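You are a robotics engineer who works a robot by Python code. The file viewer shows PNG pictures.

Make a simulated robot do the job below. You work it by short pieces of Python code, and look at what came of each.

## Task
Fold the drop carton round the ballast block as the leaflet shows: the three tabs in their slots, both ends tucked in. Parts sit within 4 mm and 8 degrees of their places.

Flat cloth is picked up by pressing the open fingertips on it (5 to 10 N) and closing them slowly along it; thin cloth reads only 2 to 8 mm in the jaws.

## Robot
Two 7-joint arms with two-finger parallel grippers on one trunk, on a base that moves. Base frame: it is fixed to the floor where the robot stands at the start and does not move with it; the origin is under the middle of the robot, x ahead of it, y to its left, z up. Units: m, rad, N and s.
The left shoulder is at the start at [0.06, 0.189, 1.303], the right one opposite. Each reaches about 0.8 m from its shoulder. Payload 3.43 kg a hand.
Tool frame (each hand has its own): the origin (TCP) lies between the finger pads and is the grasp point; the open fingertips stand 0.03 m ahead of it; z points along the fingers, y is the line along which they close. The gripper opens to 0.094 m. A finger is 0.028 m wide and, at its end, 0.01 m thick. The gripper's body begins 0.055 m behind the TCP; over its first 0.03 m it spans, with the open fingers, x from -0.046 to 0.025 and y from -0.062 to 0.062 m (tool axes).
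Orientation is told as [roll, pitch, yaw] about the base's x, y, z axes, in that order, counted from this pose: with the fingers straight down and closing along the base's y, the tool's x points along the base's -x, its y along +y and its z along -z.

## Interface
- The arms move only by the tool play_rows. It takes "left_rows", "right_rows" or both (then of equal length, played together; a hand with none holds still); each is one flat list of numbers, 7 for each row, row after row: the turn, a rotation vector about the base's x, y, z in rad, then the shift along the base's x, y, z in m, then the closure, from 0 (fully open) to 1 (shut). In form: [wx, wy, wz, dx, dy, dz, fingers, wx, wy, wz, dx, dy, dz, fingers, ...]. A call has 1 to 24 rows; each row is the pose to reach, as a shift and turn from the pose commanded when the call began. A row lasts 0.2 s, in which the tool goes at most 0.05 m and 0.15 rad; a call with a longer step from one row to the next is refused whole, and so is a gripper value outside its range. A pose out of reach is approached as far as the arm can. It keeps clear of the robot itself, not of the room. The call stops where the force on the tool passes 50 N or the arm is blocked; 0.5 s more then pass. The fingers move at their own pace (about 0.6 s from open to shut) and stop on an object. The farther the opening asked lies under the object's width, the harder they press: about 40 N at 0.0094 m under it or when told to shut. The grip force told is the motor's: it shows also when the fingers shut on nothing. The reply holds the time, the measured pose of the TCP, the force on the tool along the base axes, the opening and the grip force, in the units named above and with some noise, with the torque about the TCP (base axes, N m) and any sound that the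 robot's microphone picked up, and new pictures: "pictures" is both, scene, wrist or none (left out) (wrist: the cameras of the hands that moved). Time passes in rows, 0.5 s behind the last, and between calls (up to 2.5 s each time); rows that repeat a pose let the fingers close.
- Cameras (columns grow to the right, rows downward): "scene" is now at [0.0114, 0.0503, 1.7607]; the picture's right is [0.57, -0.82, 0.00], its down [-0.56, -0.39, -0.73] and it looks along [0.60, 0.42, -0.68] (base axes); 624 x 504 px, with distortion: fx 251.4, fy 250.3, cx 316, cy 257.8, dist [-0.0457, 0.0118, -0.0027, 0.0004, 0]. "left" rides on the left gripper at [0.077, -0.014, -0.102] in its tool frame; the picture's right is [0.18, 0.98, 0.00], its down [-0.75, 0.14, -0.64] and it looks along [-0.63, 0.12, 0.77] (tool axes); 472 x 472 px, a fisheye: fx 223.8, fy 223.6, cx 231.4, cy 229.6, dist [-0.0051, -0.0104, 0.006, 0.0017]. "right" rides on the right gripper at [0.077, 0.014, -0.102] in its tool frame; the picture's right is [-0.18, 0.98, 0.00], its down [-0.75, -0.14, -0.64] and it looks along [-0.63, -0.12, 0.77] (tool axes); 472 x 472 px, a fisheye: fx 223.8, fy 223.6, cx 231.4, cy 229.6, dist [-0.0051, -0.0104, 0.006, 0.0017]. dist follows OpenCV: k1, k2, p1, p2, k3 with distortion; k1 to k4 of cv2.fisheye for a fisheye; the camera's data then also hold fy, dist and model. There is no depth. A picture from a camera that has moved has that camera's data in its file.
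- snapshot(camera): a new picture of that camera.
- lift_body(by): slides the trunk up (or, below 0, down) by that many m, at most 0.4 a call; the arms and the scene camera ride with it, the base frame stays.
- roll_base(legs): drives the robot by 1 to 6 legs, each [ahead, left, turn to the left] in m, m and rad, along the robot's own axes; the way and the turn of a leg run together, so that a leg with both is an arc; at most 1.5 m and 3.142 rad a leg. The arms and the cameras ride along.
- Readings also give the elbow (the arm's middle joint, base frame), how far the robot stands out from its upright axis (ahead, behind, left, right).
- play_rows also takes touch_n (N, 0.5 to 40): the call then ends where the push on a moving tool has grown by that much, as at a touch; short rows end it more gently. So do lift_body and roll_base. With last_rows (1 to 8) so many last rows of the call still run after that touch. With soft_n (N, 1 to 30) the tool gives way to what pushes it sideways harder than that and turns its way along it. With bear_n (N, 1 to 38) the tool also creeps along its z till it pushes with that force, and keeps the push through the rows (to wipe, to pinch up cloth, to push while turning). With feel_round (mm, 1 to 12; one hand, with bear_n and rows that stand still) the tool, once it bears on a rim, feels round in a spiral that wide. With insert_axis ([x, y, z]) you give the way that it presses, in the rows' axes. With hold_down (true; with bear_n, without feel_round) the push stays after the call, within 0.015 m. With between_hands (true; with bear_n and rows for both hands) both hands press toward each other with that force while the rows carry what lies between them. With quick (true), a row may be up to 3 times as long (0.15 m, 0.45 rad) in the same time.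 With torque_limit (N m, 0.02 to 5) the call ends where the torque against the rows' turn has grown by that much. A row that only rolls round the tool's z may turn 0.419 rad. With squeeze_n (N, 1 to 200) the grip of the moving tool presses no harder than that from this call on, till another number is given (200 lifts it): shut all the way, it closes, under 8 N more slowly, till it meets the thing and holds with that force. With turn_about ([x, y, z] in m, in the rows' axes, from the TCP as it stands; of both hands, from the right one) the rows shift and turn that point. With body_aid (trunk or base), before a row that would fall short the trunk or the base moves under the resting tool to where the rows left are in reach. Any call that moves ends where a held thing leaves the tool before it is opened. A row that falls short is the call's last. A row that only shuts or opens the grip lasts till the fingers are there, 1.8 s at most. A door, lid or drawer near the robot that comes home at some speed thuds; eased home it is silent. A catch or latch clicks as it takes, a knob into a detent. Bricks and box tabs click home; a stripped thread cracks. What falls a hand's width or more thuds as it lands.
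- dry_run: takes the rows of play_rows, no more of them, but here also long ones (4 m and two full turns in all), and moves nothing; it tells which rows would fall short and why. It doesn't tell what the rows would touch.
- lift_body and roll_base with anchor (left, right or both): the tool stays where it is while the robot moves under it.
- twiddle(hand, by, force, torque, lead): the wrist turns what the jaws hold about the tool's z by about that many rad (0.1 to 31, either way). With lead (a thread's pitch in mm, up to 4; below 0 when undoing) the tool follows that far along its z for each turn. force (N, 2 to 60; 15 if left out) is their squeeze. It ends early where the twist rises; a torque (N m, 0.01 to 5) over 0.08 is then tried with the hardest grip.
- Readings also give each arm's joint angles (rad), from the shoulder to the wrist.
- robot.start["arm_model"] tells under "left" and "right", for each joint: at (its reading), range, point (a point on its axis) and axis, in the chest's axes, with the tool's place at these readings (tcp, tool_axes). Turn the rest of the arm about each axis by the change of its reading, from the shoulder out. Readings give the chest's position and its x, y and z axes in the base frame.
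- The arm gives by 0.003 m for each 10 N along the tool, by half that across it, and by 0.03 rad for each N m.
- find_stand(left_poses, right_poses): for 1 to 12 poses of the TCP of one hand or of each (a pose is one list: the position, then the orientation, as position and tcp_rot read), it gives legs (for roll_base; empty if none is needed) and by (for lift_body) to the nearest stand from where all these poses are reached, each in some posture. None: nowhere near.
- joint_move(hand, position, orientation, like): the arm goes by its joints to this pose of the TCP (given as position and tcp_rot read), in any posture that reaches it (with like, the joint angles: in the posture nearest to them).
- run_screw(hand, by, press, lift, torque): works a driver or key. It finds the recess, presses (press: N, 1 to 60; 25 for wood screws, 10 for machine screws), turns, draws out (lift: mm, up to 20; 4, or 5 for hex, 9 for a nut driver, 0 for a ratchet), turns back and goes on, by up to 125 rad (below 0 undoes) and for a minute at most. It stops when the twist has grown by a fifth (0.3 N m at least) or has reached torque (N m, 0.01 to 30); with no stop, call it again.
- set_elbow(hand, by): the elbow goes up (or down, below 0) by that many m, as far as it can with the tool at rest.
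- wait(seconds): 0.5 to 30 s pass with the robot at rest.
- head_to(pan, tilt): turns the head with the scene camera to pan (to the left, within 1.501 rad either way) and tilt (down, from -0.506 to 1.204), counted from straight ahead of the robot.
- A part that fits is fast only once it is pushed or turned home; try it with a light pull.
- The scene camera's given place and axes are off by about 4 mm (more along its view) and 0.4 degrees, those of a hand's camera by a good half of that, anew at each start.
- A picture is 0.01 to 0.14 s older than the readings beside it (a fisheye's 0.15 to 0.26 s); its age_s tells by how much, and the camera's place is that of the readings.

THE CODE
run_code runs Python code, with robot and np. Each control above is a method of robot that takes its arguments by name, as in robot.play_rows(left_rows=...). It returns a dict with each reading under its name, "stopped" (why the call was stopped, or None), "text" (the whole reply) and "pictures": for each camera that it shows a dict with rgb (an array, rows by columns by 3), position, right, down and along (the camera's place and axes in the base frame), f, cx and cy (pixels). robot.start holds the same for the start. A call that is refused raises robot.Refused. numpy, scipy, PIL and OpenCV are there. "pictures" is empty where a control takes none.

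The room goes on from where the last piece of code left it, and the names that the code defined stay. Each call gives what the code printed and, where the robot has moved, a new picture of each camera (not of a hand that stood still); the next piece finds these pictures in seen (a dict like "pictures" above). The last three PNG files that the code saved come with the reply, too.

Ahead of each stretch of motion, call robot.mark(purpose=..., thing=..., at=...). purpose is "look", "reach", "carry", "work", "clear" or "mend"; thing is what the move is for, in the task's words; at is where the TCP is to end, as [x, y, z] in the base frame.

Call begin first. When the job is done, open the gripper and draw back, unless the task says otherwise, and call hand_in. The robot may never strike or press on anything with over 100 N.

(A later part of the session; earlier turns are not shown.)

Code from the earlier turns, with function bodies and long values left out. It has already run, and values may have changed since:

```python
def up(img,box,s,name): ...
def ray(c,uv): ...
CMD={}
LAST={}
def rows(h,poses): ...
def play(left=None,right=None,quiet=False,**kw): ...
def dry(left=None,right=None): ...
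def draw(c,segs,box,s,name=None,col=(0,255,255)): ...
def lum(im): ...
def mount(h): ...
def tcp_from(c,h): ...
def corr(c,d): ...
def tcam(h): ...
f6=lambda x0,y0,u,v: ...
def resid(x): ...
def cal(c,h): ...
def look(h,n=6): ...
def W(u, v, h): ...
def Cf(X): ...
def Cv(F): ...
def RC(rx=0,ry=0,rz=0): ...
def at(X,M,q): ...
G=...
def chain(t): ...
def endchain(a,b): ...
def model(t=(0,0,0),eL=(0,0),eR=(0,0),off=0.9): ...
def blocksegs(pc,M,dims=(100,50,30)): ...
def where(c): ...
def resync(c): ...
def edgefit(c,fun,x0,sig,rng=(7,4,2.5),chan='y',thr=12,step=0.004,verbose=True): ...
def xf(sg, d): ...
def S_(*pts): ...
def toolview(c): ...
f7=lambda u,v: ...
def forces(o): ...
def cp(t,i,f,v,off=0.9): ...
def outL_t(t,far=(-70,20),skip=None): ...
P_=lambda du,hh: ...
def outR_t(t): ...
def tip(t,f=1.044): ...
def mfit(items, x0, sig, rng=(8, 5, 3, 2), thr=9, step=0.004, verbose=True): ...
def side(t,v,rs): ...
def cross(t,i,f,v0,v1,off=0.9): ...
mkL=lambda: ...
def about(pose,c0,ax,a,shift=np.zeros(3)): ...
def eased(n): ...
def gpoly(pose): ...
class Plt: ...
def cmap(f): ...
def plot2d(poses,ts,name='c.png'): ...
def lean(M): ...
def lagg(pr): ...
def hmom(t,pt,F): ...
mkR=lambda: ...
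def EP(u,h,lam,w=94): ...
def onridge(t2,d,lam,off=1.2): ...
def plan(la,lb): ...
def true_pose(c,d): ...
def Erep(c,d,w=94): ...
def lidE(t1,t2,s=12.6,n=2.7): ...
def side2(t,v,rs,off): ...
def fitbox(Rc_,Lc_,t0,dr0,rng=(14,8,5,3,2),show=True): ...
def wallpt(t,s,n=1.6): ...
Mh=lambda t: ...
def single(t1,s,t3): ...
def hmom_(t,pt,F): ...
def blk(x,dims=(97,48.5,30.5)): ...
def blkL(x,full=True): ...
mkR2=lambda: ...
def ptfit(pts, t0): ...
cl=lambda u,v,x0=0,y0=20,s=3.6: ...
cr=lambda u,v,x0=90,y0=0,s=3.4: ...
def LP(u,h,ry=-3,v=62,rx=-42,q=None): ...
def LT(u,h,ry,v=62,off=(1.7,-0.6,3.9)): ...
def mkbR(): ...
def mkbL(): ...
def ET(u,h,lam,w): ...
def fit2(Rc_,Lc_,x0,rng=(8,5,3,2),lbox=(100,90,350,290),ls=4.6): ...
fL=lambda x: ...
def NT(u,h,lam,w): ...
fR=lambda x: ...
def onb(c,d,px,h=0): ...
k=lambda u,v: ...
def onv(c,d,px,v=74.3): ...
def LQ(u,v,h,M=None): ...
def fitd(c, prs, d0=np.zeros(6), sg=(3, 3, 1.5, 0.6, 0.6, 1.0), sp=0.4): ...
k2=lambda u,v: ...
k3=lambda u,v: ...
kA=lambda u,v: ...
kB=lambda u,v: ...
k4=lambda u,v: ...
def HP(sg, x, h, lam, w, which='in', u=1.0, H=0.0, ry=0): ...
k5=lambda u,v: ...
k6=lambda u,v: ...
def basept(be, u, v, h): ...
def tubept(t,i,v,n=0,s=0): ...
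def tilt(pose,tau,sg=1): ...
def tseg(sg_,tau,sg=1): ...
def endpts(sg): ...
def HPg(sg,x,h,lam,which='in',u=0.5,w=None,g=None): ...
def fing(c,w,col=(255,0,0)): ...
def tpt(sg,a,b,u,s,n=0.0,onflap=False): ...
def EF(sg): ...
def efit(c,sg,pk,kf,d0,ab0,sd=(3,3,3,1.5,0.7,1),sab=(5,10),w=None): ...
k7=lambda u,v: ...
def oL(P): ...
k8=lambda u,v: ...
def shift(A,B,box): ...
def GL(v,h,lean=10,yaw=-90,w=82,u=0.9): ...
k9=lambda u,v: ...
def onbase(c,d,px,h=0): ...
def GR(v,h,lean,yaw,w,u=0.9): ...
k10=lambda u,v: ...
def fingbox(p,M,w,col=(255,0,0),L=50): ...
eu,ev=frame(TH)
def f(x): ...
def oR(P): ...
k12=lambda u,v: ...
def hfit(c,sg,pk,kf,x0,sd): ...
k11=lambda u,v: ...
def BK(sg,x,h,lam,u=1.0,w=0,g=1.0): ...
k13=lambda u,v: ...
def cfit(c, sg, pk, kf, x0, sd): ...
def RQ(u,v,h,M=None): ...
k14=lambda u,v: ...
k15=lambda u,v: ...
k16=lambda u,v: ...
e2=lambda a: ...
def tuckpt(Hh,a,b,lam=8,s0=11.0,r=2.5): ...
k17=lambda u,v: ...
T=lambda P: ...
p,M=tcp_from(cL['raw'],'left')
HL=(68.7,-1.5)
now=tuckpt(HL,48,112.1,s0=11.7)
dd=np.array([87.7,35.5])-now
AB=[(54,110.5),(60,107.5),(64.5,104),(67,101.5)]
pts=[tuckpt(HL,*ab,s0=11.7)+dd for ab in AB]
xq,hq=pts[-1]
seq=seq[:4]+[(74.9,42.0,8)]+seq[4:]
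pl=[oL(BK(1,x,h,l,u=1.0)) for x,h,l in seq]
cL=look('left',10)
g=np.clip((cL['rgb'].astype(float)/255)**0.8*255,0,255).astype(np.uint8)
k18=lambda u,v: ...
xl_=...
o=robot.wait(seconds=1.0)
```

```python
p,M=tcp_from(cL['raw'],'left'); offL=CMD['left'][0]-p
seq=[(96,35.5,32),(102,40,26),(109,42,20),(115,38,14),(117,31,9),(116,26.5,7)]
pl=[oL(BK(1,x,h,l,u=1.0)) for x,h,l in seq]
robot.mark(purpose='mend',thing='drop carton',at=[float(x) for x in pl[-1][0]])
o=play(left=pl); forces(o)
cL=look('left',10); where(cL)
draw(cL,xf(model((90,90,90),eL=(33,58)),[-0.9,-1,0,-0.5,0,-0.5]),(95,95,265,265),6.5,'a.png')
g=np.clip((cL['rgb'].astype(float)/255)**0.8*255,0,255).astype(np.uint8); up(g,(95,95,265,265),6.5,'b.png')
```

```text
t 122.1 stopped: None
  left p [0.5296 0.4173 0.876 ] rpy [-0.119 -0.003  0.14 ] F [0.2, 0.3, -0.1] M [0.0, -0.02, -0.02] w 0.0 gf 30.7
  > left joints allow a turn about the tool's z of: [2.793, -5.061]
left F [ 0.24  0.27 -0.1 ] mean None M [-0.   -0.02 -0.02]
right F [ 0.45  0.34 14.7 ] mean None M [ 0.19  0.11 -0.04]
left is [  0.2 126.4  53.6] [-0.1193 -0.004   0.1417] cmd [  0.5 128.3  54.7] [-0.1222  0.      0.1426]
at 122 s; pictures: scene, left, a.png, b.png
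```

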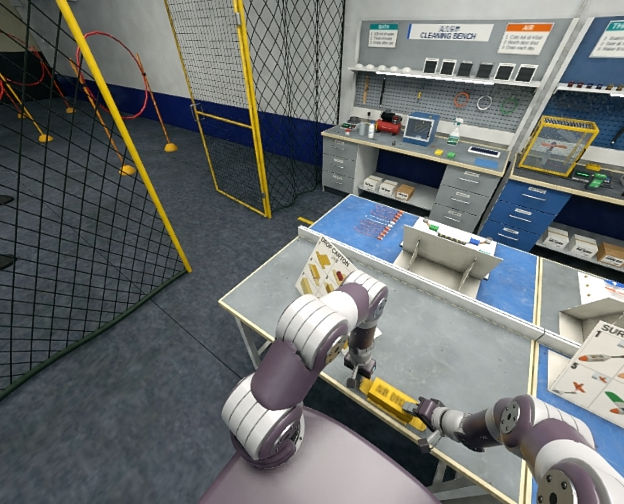

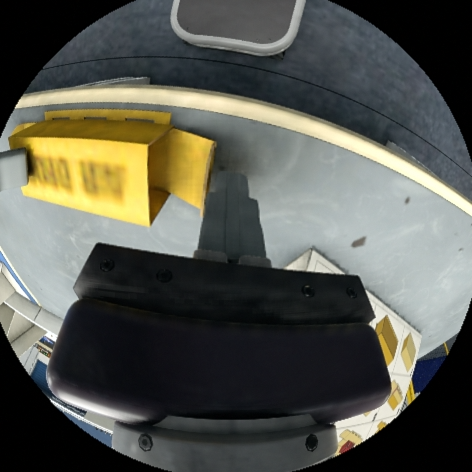

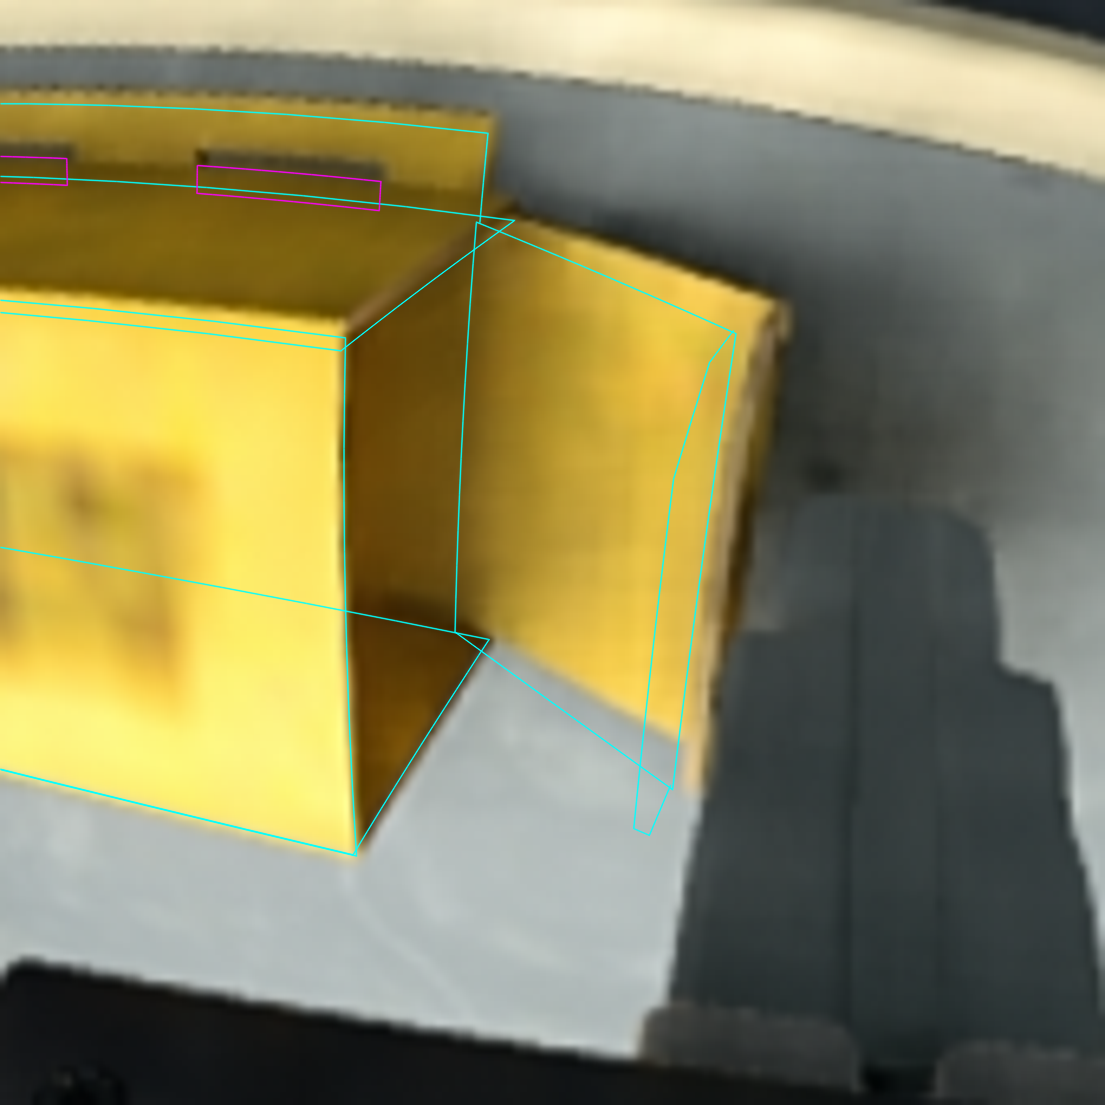

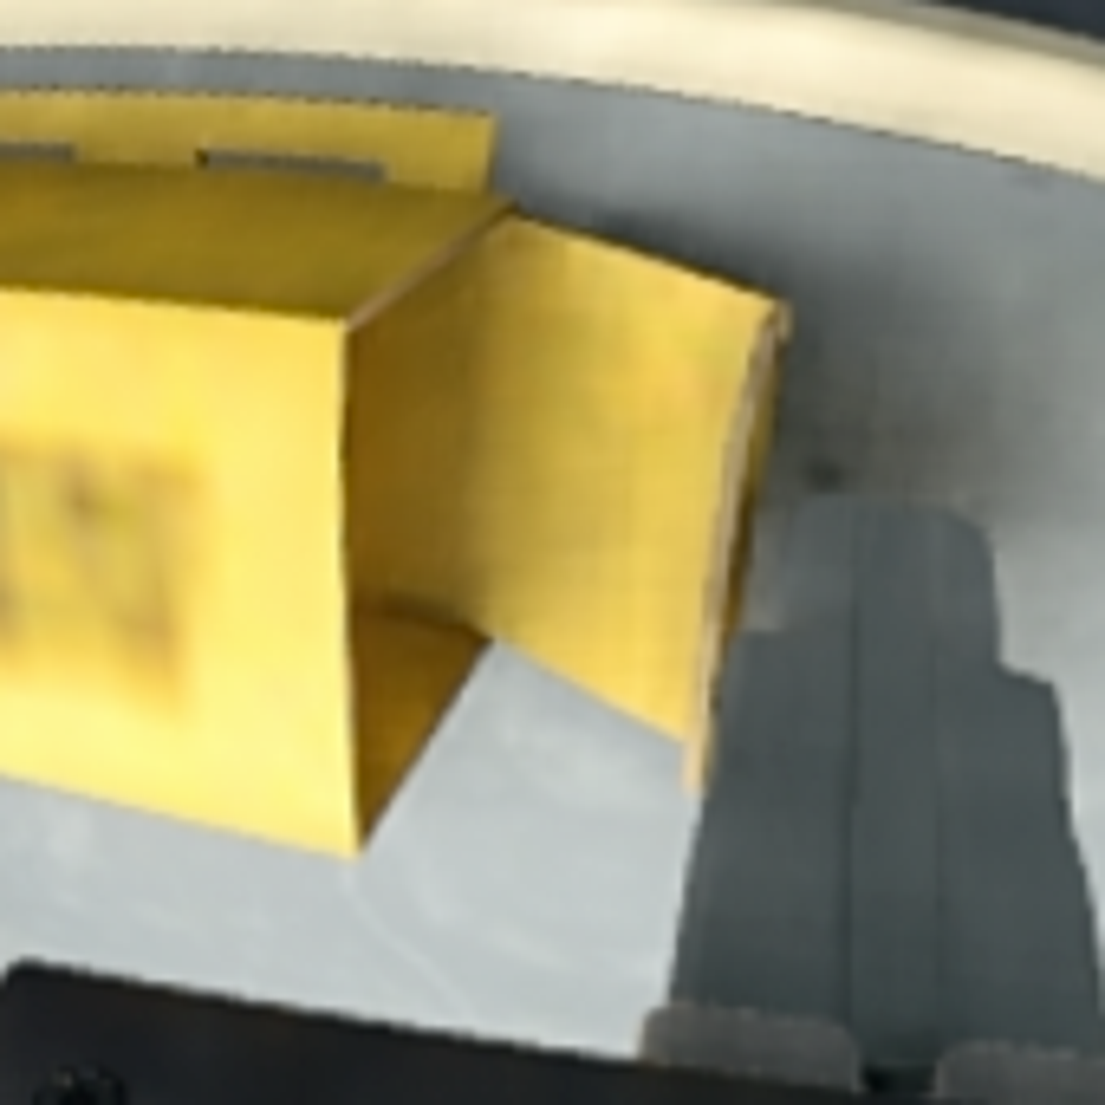

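```python
k19=lambda u,v:cl(u,v,95,95,6.5)
xl_=cfit(cL,1,dict(lipN=(497,115),s1=(385,180),s2=(198,165),foot=(515,205),ridge=(346,325),back=(357,857),hinge=(493,637),c1=(780,304),t1=(780,332),t2=(738,440),t4=(693,795),c2=(690,742)),k19,[-1.5,-1,-0.5,0,0,0,0.6,0.5,0,22,65],[3,3,1.2,0.5,0.5,1,1.5,0.5,1,10,15])
draw(cL,xf(model((90,90,90),eL=xl_[9:]),xl_[:6]),(165,120,235,230),10,'a.png')
up(g,(165,120,235,230),10,'b.png')
```

```text
d [-3.1 -1.7 -1.4 -1.  -0.5 -1.1] walls [ 1.6  0.8 -0.1] a,b [25.3 62.3] res [-0.6  0.3  0.1 -0.2  0.8 -0.6  0.1 -0.   0.2 -0.  -0.2 -0.  -1.1 -0.4 -0.3 -0.3 -1.6  0.   0.7  0.4  0.1  0.   2.   0.7]
hinge,back,ridge,foot [[31.3, -0.5], [33.3, 45.2], [-28.1, 46.5], [-28.0, 1.3]]
tip [ -0.3 109.1  32.5] crease [ -0.1 107.   13.9] hinge [-0.7 68.4 -3.5]
finger back edge [  0.3 112.9  25. ]
at 122 s; pictures: a.png, b.png
```

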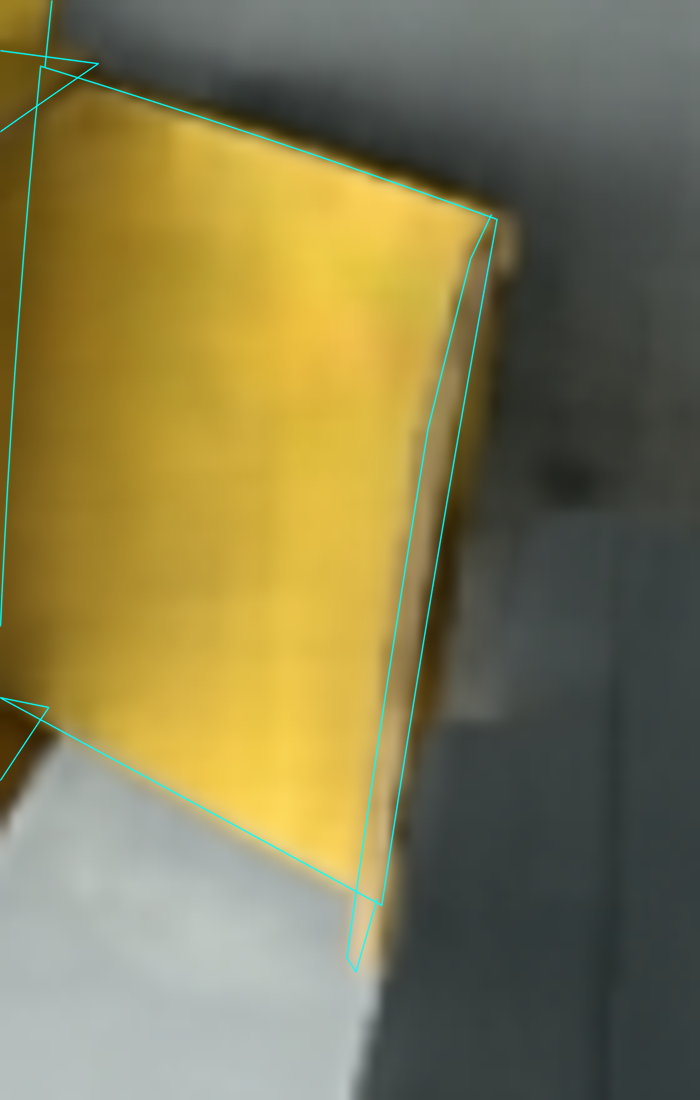

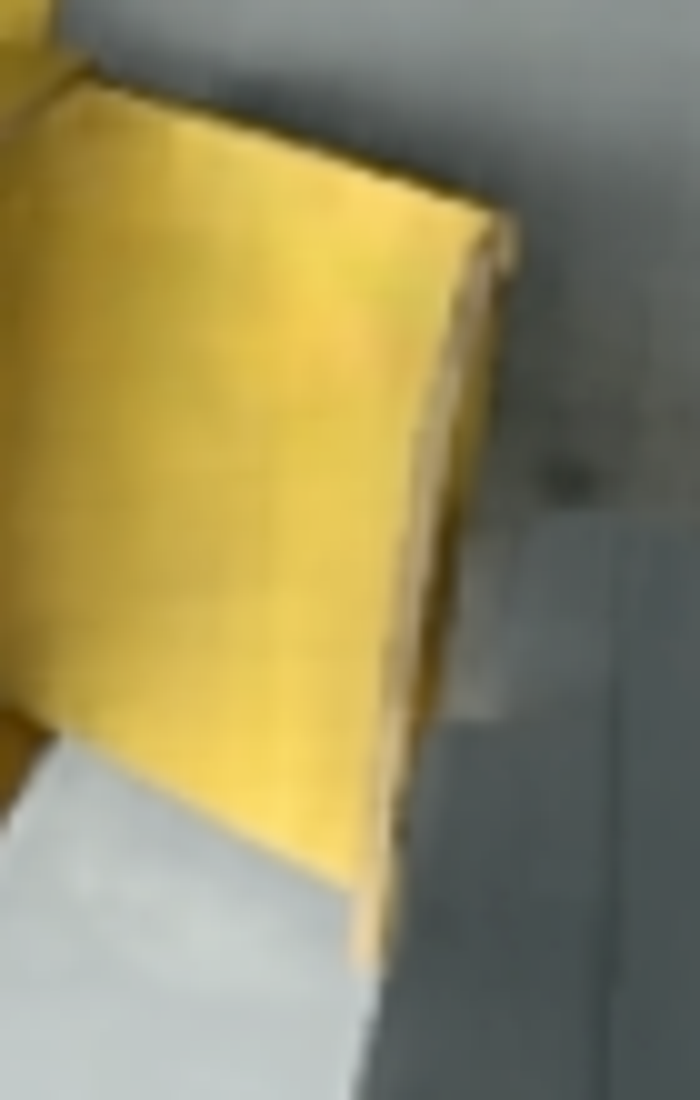

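```python
p,M=tcp_from(cL['raw'],'left'); offL=CMD['left'][0]-p
HL=np.array([68.4,-2.3])
def flatpt(Hh,a,lam,d=8.0,dl=1.0):
    K=np.array(Hh)+G['Lf']*e2(a)+1.0*e2(90-lam); return K+d*e2(180-lam)-dl*e2(90-lam)
AB=[(24.5,66),(26.5,79),(31,91),(37,101),(44,108),(50,113)]
pts=[np.array([110.5,22.6])]+[tuckpt(HL,*ab,s0=9.5) for ab in AB]+[flatpt(HL,a,8,dl=dl) for a,dl in((55,0.3),(59,1.0),(62,1.0))]
print(np.round(pts,1).tolist())
pl=[oL(BK(1,x,h,8,u=-0.3)) for x,h in pts]
p0,M0,_=CMD['right']; pr=[(p0-eu*0.0013*min(1,(i+1)/3),M0,1.0) for i in range(len(pl))]
robot.mark(purpose='work',thing='drop carton',at=[float(x) for x in pl[-1][0]])
o=play(left=pl,right=pr); forces(o)
cL=look('left',12); where(cL)
draw(cL,xf(model((90,90,90),eL=(62,110)),xl_[:6]),(160,95,290,245),7.5,'a.png')
g=np.clip((cL['rgb'].astype(float)/255)**0.7*255,0,255).astype(np.uint8); up(g,(160,95,290,245),7.5,'b.png')
```

```text
[[110.5, 22.6], [107.5, 22.3], [104.5, 23.5], [100.7, 25.8], [96.5, 28.4], [92.0, 31.1], [88.1, 33.1], [84.8, 34.2], [82.3, 35.1], [80.3, 36.2]]
t 124.4 stopped: None
  left p [0.5352 0.3867 0.8905] rpy [-0.137 -0.001  0.138] F [0.8, 3.7, 5.6] M [-0.01, 0.11, -0.03] w 0.0 gf 30.9
  right p [0.5432 0.2282 0.8973] rpy [ 0.646 -0.145  0.038] F [2.6, -2.6, 13.1] M [0.03, 0.06, 0.01] w 0.0002 gf 29.1
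  > left joints allow a turn about the tool's z of: [2.793, -4.887]
  > right joints allow a turn about the tool's z of: [5.061, -1.571]
left F [1.32 3.55 5.6 ] mean None M [ 0.01  0.11 -0.03]
right F [ 2.2  -2.94 13.1 ] mean None M [0.04 0.06 0.01]
left is [-0.1 96.8 67.2] [-0.1372  0.0012  0.1427] cmd [ 0.  96.3 65.5] [-0.1396  0.      0.1426]
at 124 s; pictures: scene, left, a.png, b.png
```

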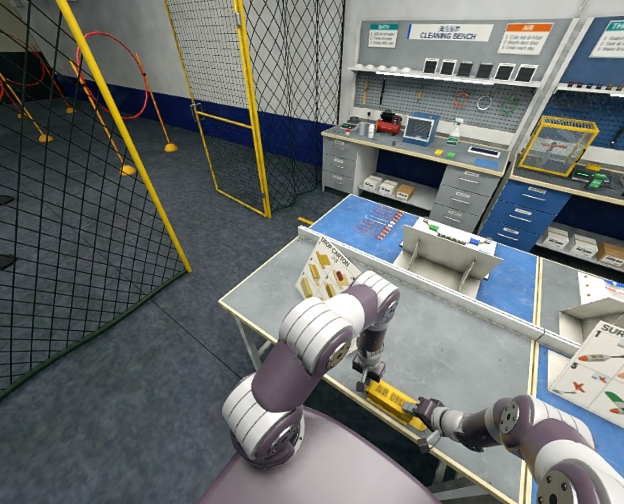

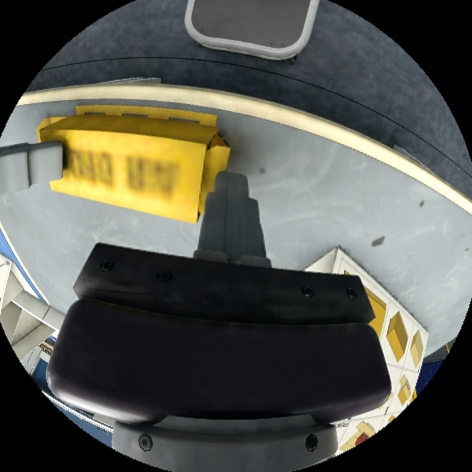

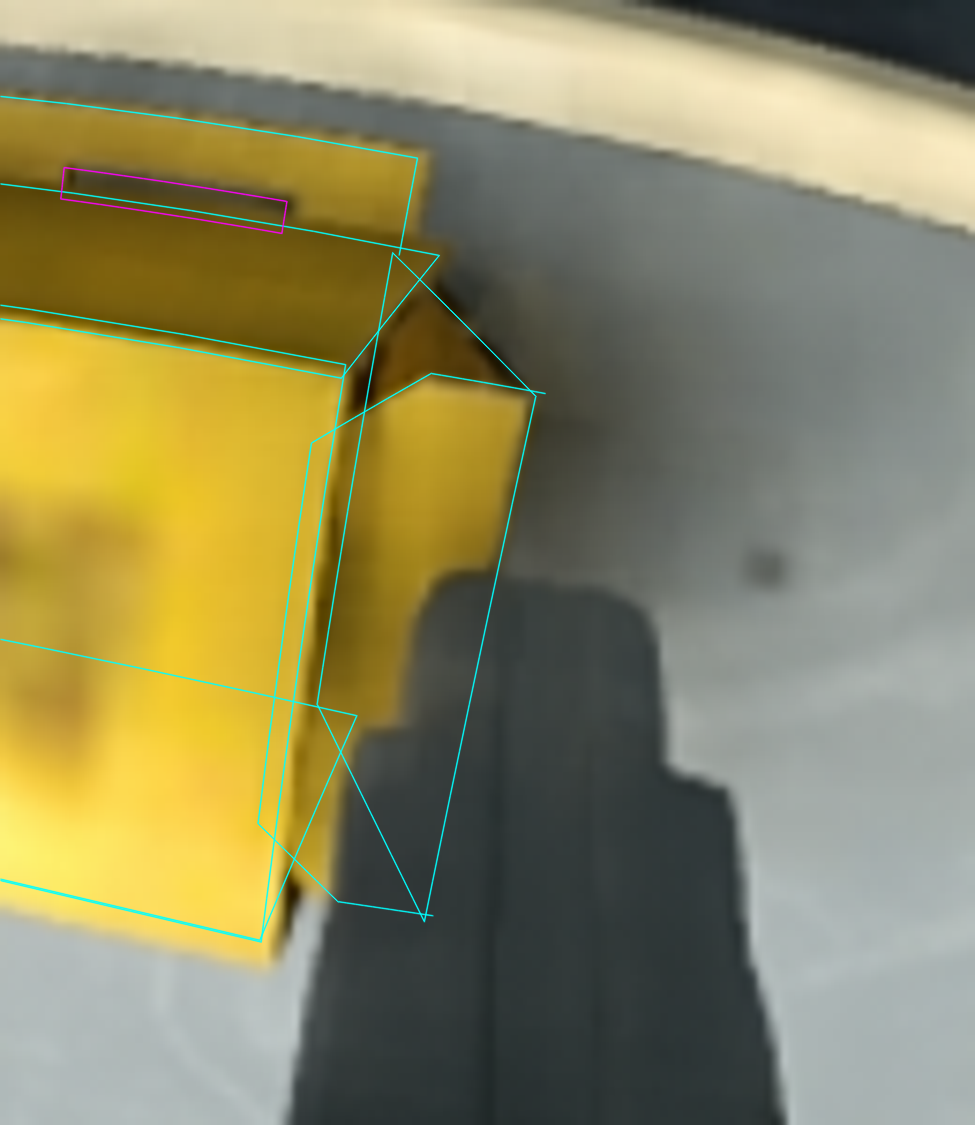

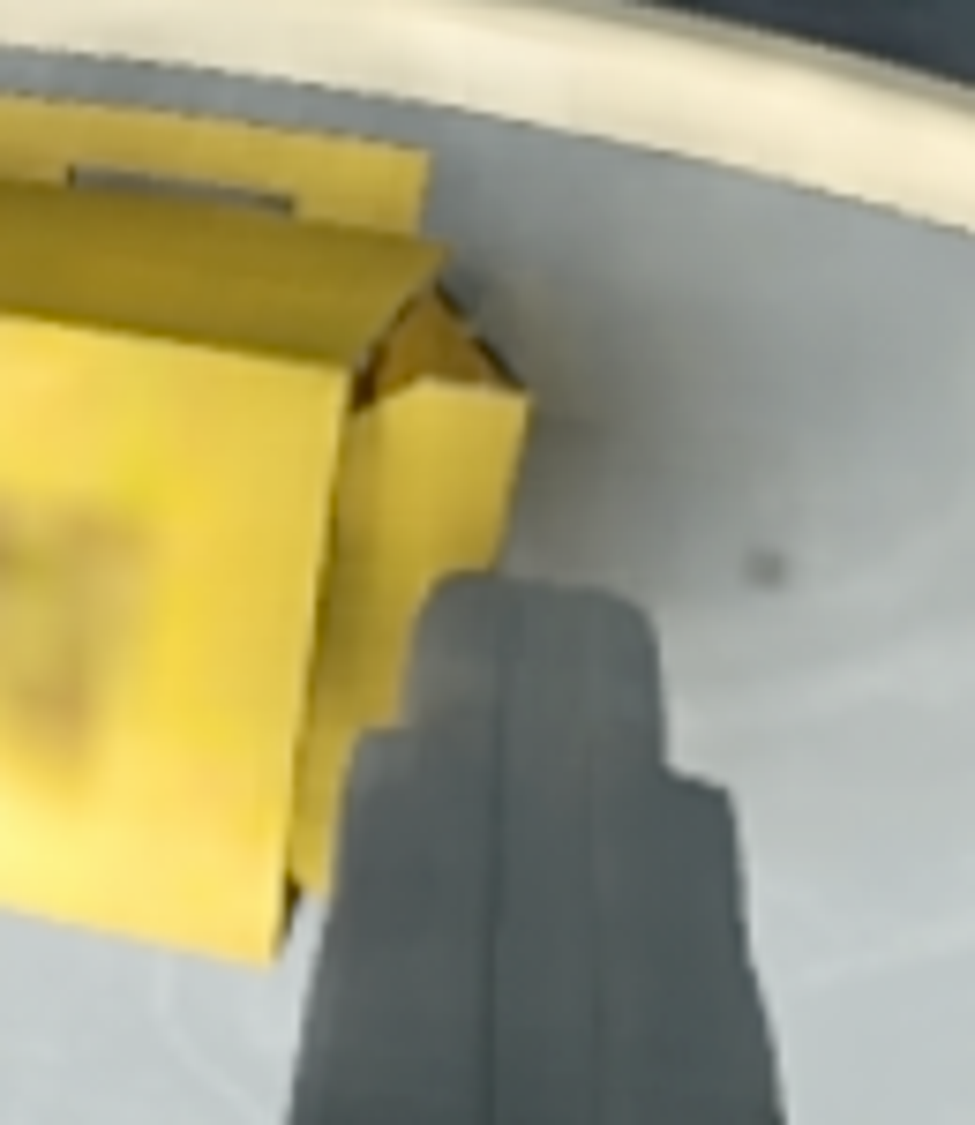

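```python
k20=lambda u,v:cl(u,v,160,95,7.5)
xl_=cfit(cL,1,dict(lipN=(432,152),s1=(293,218),s2=(70,184),foot=(450,245),ridge=(353,372),back=(272,967),c1=(524,393),t1=(425,382)),k20,[-2,-1,-0.5,0,0,0,0.6,0.5,0,62,110],[3,3,1.2,0.5,0.5,1,1.5,0.5,1,10,3])
print('lid edge low',Cf(xf([(W(1,74.4,44.1),)*2],xl_[:6])[0][0]).round(1))
p,M=tcp_from(cL['raw'],'left')
# where the crease's outer edge and the lid's edge cut the finger's end plane (tool y)
def toolY(c,px,z=30):
    r=ray(c,np.array(px)); o_=M.T@(c['position']-p); d=r@M; t=(z*1e-3-o_[2])/d[:,2]; return ((o_+d*t[:,None])*1e3).round(1)
print('crease',toolY(cL,[k20(533,398),k20(500,560)]))
print('lid edge at z=22',toolY(cL,[k20(353,375),k20(318,620),k20(280,950)],z=22))
MLs=[RC(-l) for l in (20,35,50,60)]
print(robot.dry_run(left_rows=rows('left',[BK(1,76,44,l) for l in (20,35,50,62)]))['text'][:400])
```

```text
d [-3.1 -0.1 -1.1 -0.6  0.2 -0.5] walls [ 0.4  0.5 -0.1] a,b [ 64.9 107.5] res [-0.6  0.5  0.2 -0.2  0.2 -0.1  0.3  0.  -0.2 -0.   0.1  0.   1.2  0.4 -1.1 -0.5]
hinge,back,ridge,foot [[31.3, -0.5], [32.3, 45.2], [-29.1, 46.2], [-29.0, 1.0]]
tip [-1.2 70.  39. ] crease [-1.1 88.4 35.4] hinge [-1.4 70.  -2.7]
finger back edge [-0.1 82.8 38.8]
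lid edge low [-1.2 74.7 42.2]
crease [[29.8 -3.9 30. ]
 [14.9 -4.  30. ]]
lid edge at z=22 [[ 32.2 -18.1  22. ]
 [ 10.7 -18.2  22. ]
 [-24.1 -18.   22. ]]
left hand would fall short: row 4 (row 4: joint 6 at its end (1 is at the shoulder); short by 0.004 m and 0.122 rad; another posture of the arm reaches the last pose; with body_aid the robot looks for a place from which the rows are in reach)
at 124 s; pictures: scene
```

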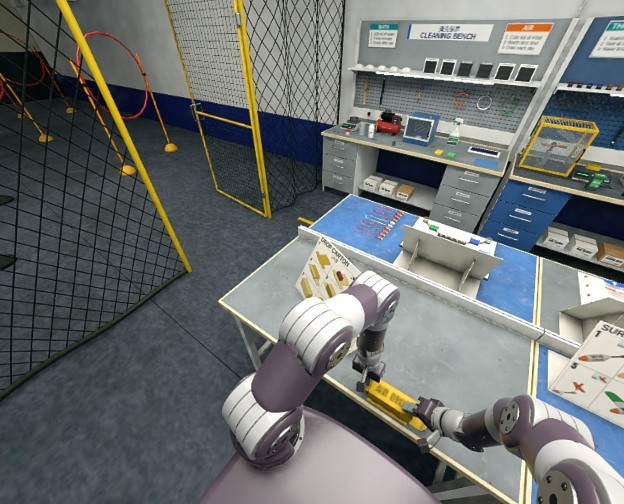

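```python
offL=CMD['left'][0]-p; print(Cf(CMD['left'][0])-Cf(p))
Hh=np.array([70,-2.0]); K0=np.array([82.8,38.8])+6*e2(-7.9); Rk=np.linalg.norm(K0-Hh); a0=np.degrees(np.arctan2(*(K0-Hh)[::-1])); print(K0,Rk,a0)
seq=[]
for x in eased(8):
    lam=7.9+(53-7.9)*x; a=a0+(77-a0)*min(1,x*1.15)**0.8
    K=Hh+(Rk-0.5*np.sin(np.pi*x))*e2(a); seq.append((*(K+6*e2(180-lam)),lam))
print(np.round(seq,1).tolist())
pl=[oL(BK(1,x,h,l,u=-0.1)) for x,h,l in seq]
dry(left=pl)
```

```text
[ 0.1232 -0.5288 -1.6838]
[88.7431 37.9753] 44.151210672116534 64.87973698845015
[[82.1, 39.3, 9.8], [80.6, 40.3, 15.4], [79.1, 41.6, 22.9], [77.8, 42.7, 30.4], [76.8, 43.9, 38.0], [76.0, 45.0, 45.5], [76.2, 45.6, 51.1], [76.3, 45.8, 53.0]]
every row is in reach
at 124 s; pictures: scene
```

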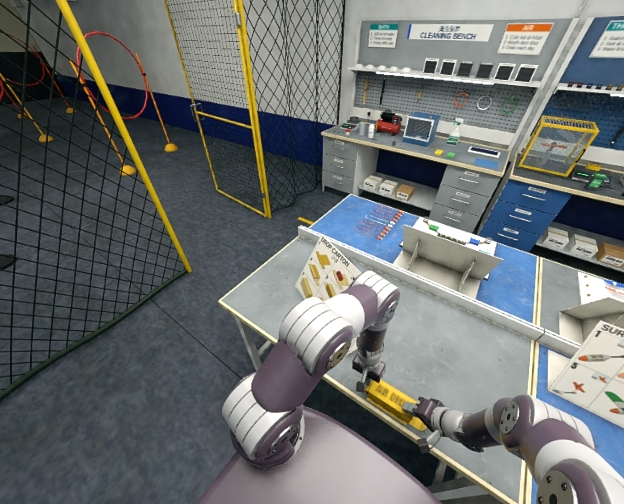

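```python
seq=[]
for x in eased(11):
    lam=7.9+(53-7.9)*x; a=a0+(77-a0)*min(1,x*1.15)**0.8
    K=Hh+(Rk-0.5*np.sin(np.pi*x))*e2(a); seq.append((*(K+6*e2(180-lam)),lam))
pl=[oL(BK(1,x,h,l,u=-0.1)) for x,h,l in seq]
robot.mark(purpose='work',thing='drop carton',at=[float(x) for x in pl[-1][0]])
o=play(left=pl); forces(o)
cL=look('left',12); where(cL)
draw(cL,xf(model((90,90,90),eL=(77,90)),xl_[:6]),(170,85,320,245),7,'a.png')
g=np.clip((cL['rgb'].astype(float)/255)**0.7*255,0,255).astype(np.uint8); up(g,(170,85,320,245),7,'b.png')
```

```text
t 127.0 stopped: None
  left p [0.5328 0.3979 0.8777] rpy [-0.926 -0.003  0.142] F [-0.8, 5.4, 4.0] M [0.0, 0.06, -0.01] w 0.0 gf 31.1
  > left joints allow a turn about the tool's z of: [1.571, -4.538]
left F [-0.02  5.46  4.  ] mean None M [ 0.01  0.06 -0.01]
right F [ 2.1  -5.05 12.5 ] mean None M [-0.01  0.07 -0.01]
left is [  1.  105.1  56.6] [-0.926  -0.0019  0.1415] cmd [  0.  105.8  54.2] [-0.925   0.      0.1426]
at 127 s; pictures: scene, left, a.png, b.png
```

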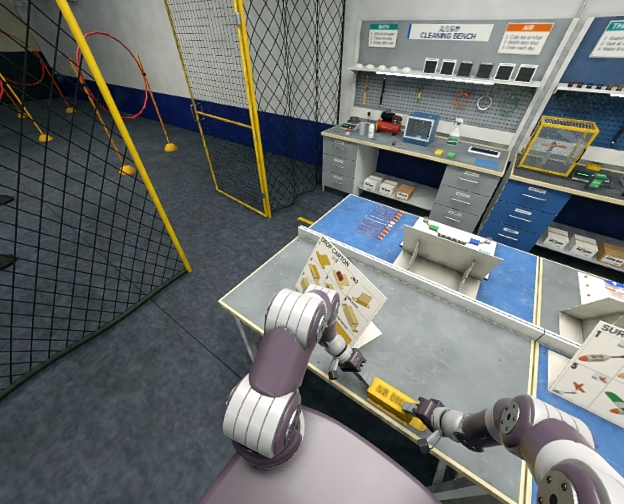

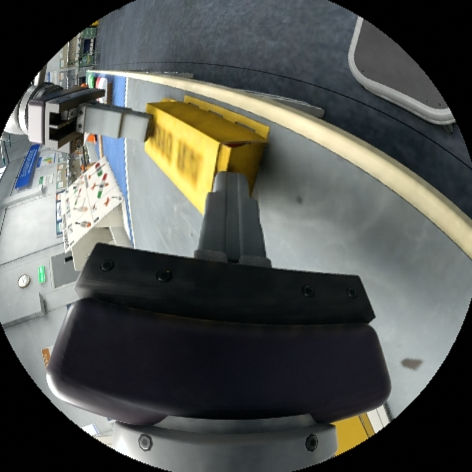

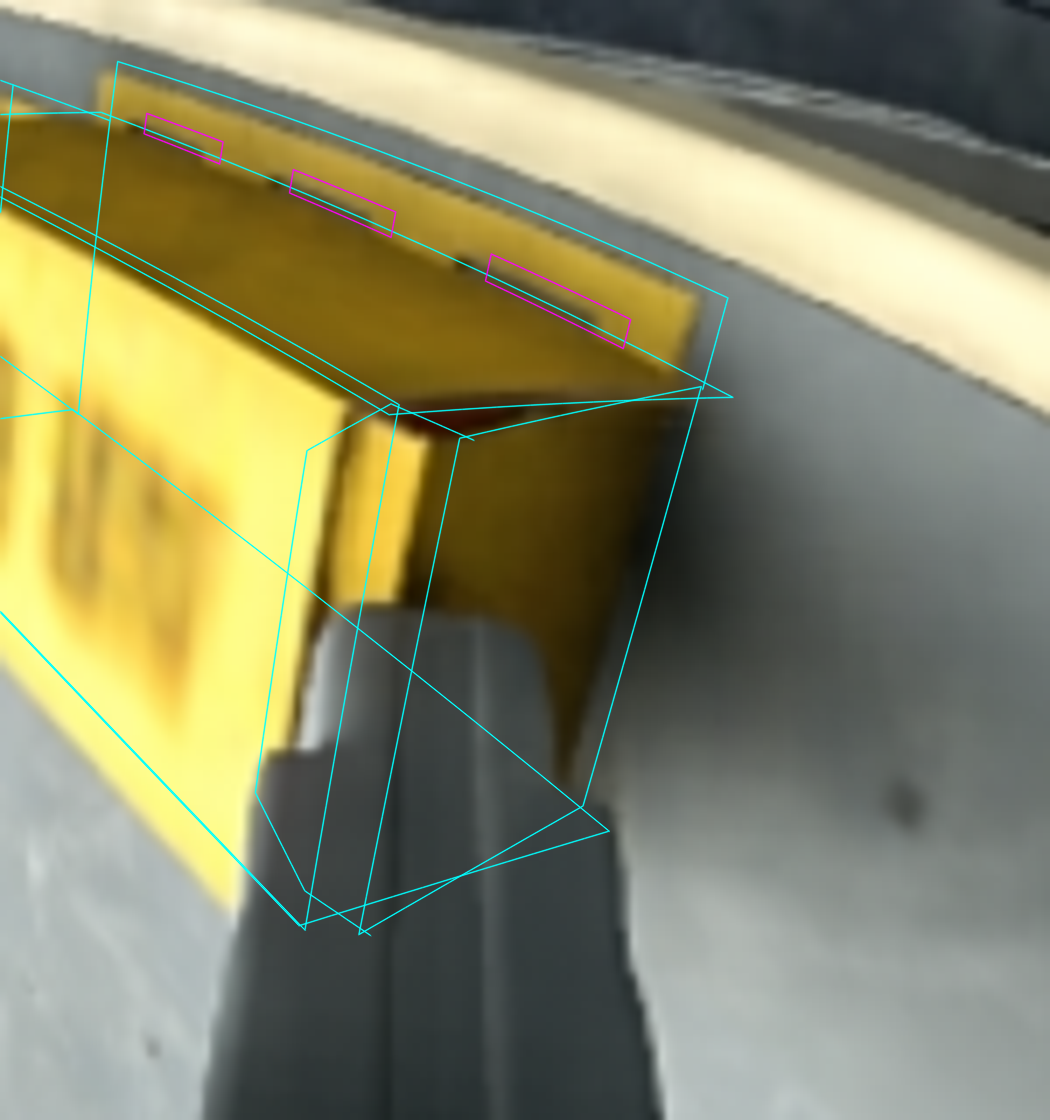

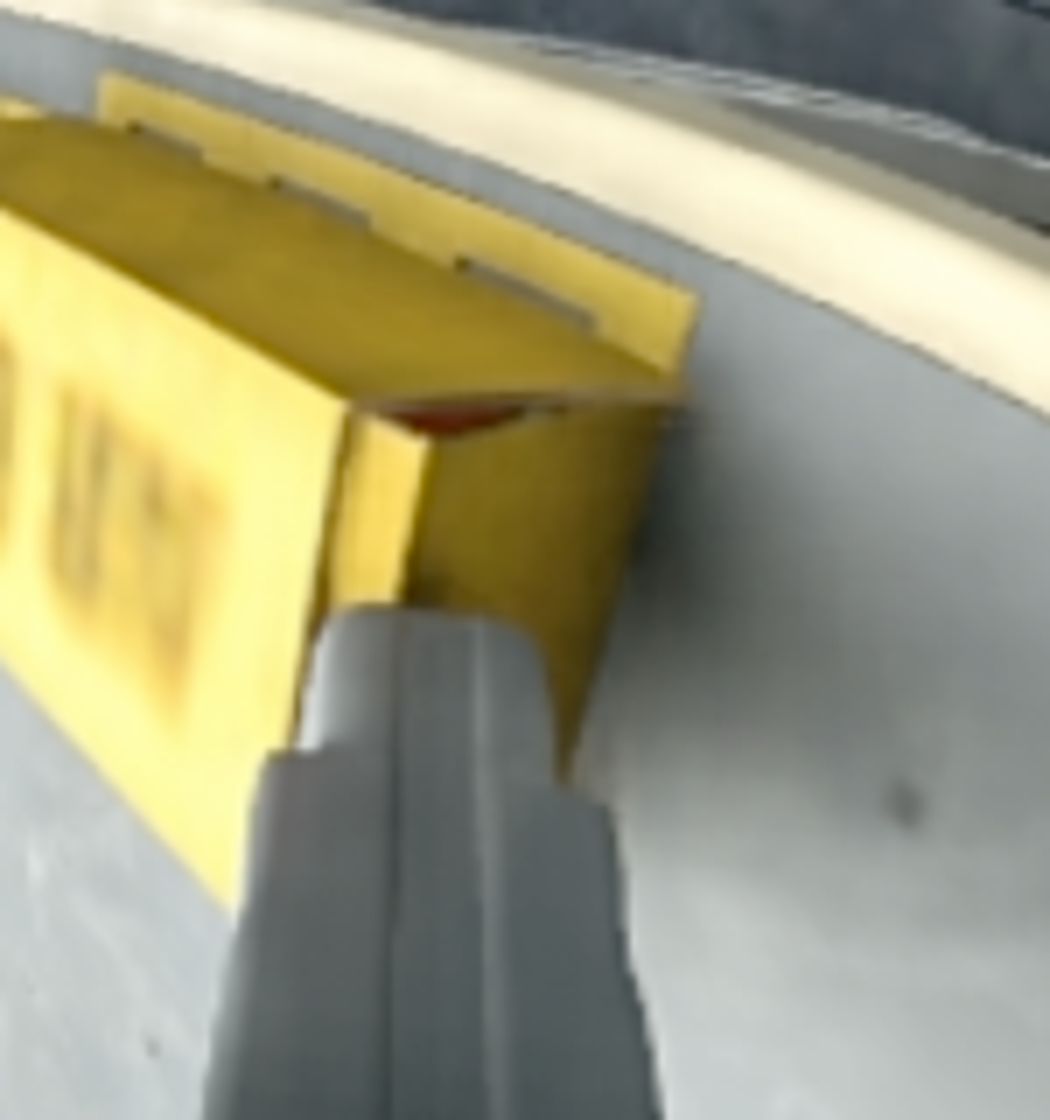

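```python
k21=lambda u,v:cl(u,v,170,85,7)
xl_=cfit(cL,1,dict(lipN=(698,298),lipF=(102,73),s1=(596,331),s2=(457,271),s3=(372,229),foot=(688,395),ridge=(347,405),c1=(420,434)),k21,[-1,-2,-2,0,0,0,0.5,0.5,0,76,92],[3,3,2,0.5,0.5,1,1,0.5,0.7,10,3])
T=lambda P:Cf(xf([(W(*P),)*2],xl_[:6])[0][0]).round(1)
print('lid edge low',T((1,74.4,44.1)),'top',T((1,74.4,46.1)))
p,M=tcp_from(cL['raw'],'left')
print('crease',toolY(cL,[k21(430,440),k21(402,598)]))
print('lid edge',toolY(cL,[k21(347,405),k21(318,590),k21(297,735)],z=30))
for P in[(1,74.4,44.1),(1,74.4,46.1)]:
    X=xf([(W(*P),)*2],xl_[:6])[0][0]; print('tool',(M.T@(X-p)*1e3).round(1))
up(g,(200,135,260,205),14,'b.png')
```

```text
d [-1.1 -4.  -0.4 -0.5  0.1 -0.1] walls [ 1.   0.5 -0.8] a,b [79.1 92. ] res [-0.8 -0.2 -0.  -0.2  0.1  0.5  0.8  0.  -0.2  0.2  0.5 -0.1 -0.3  0.1  0.1 -0.3]
hinge,back,ridge,foot [[31.3, -0.5], [32.8, 45.2], [-28.6, 46.3], [-28.0, 1.1]]
tip [ 0.1 56.3 43.6] crease [ 0.1 74.6 39.5] hinge [ 0.  66.2 -2. ]
finger back edge [ 1.  75.1 46.6]
lid edge low [ 0.1 70.8 43. ] top [ 0.1 70.8 45. ]
crease [[30.  -3.7 30. ]
 [14.4 -3.4 30. ]]
lid edge [[ 31.9 -11.3  30. ]
 [ 13.9 -11.1  30. ]
 [ -1.7 -10.9  30. ]]
tool [ 0.9 -9.7 35.6]
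tool [  0.9 -11.3  34.4]
at 127 s; pictures: b.png
```

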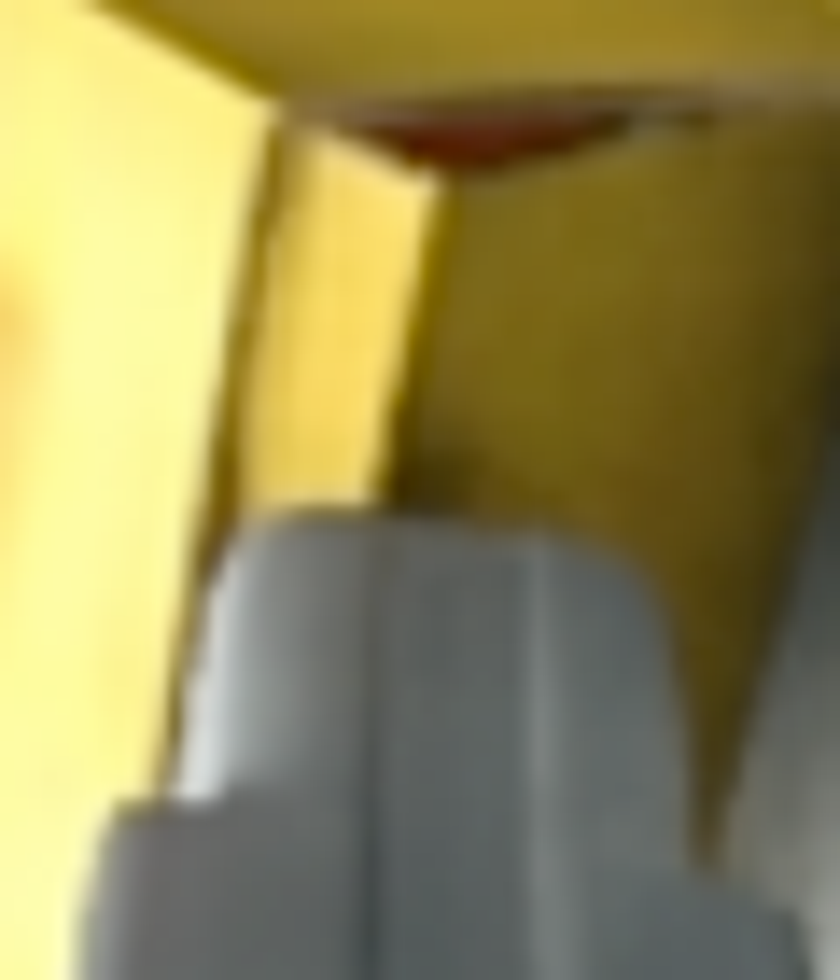

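```python
pc,Mc,_=CMD['left']; e0=Cf(pc+Mc@np.array([0,-10,30])*1e-3); print(e0)
seq=[(77.6,44.2,53),(80,41,53),(82,37.6,53),(81.6,34.3,52),(78.5,32.6,51),(75.3,32.3,50),(72.8,32.3,50),(71.0,32.3,50)]
pl=[BK(1,x,h,l,u=0.0) for x,h,l in seq]
robot.mark(purpose='work',thing='drop carton',at=[float(x) for x in pl[-1][0]])
o=play(left=pl,touch_n=9); forces(o)
cL=look('left',12); where(cL)
draw(cL,xf(model((90,90,90),eL=(90,85)),xl_[:6]),(150,85,300,245),7,'a.png')
g=np.clip((cL['rgb'].astype(float)/255)**0.6*255,0,255).astype(np.uint8); up(g,(150,85,300,245),7,'b.png')
```

```text
[ 0.0232 75.7921 44.1276]
t 129.3 stopped: None
  left p [0.533  0.392  0.8659] rpy [-0.871 -0.004  0.141] F [0.0, 3.9, 3.2] M [-0.01, 0.02, -0.01] w 0.0 gf 31.4
  > left joints allow a turn about the tool's z of: [1.745, -4.538]
left F [0.55 3.86 3.2 ] mean None M [-0.01  0.02 -0.01]
right F [ 2.09 -5.15 13.6 ] mean None M [0.01 0.05 0.03]
left is [  0.9 101.7  44.4] [-0.8715 -0.0037  0.1428] cmd [  0.  100.4  43.9] [-0.8727  0.      0.1426]
at 129 s; pictures: scene, left, a.png, b.png
```

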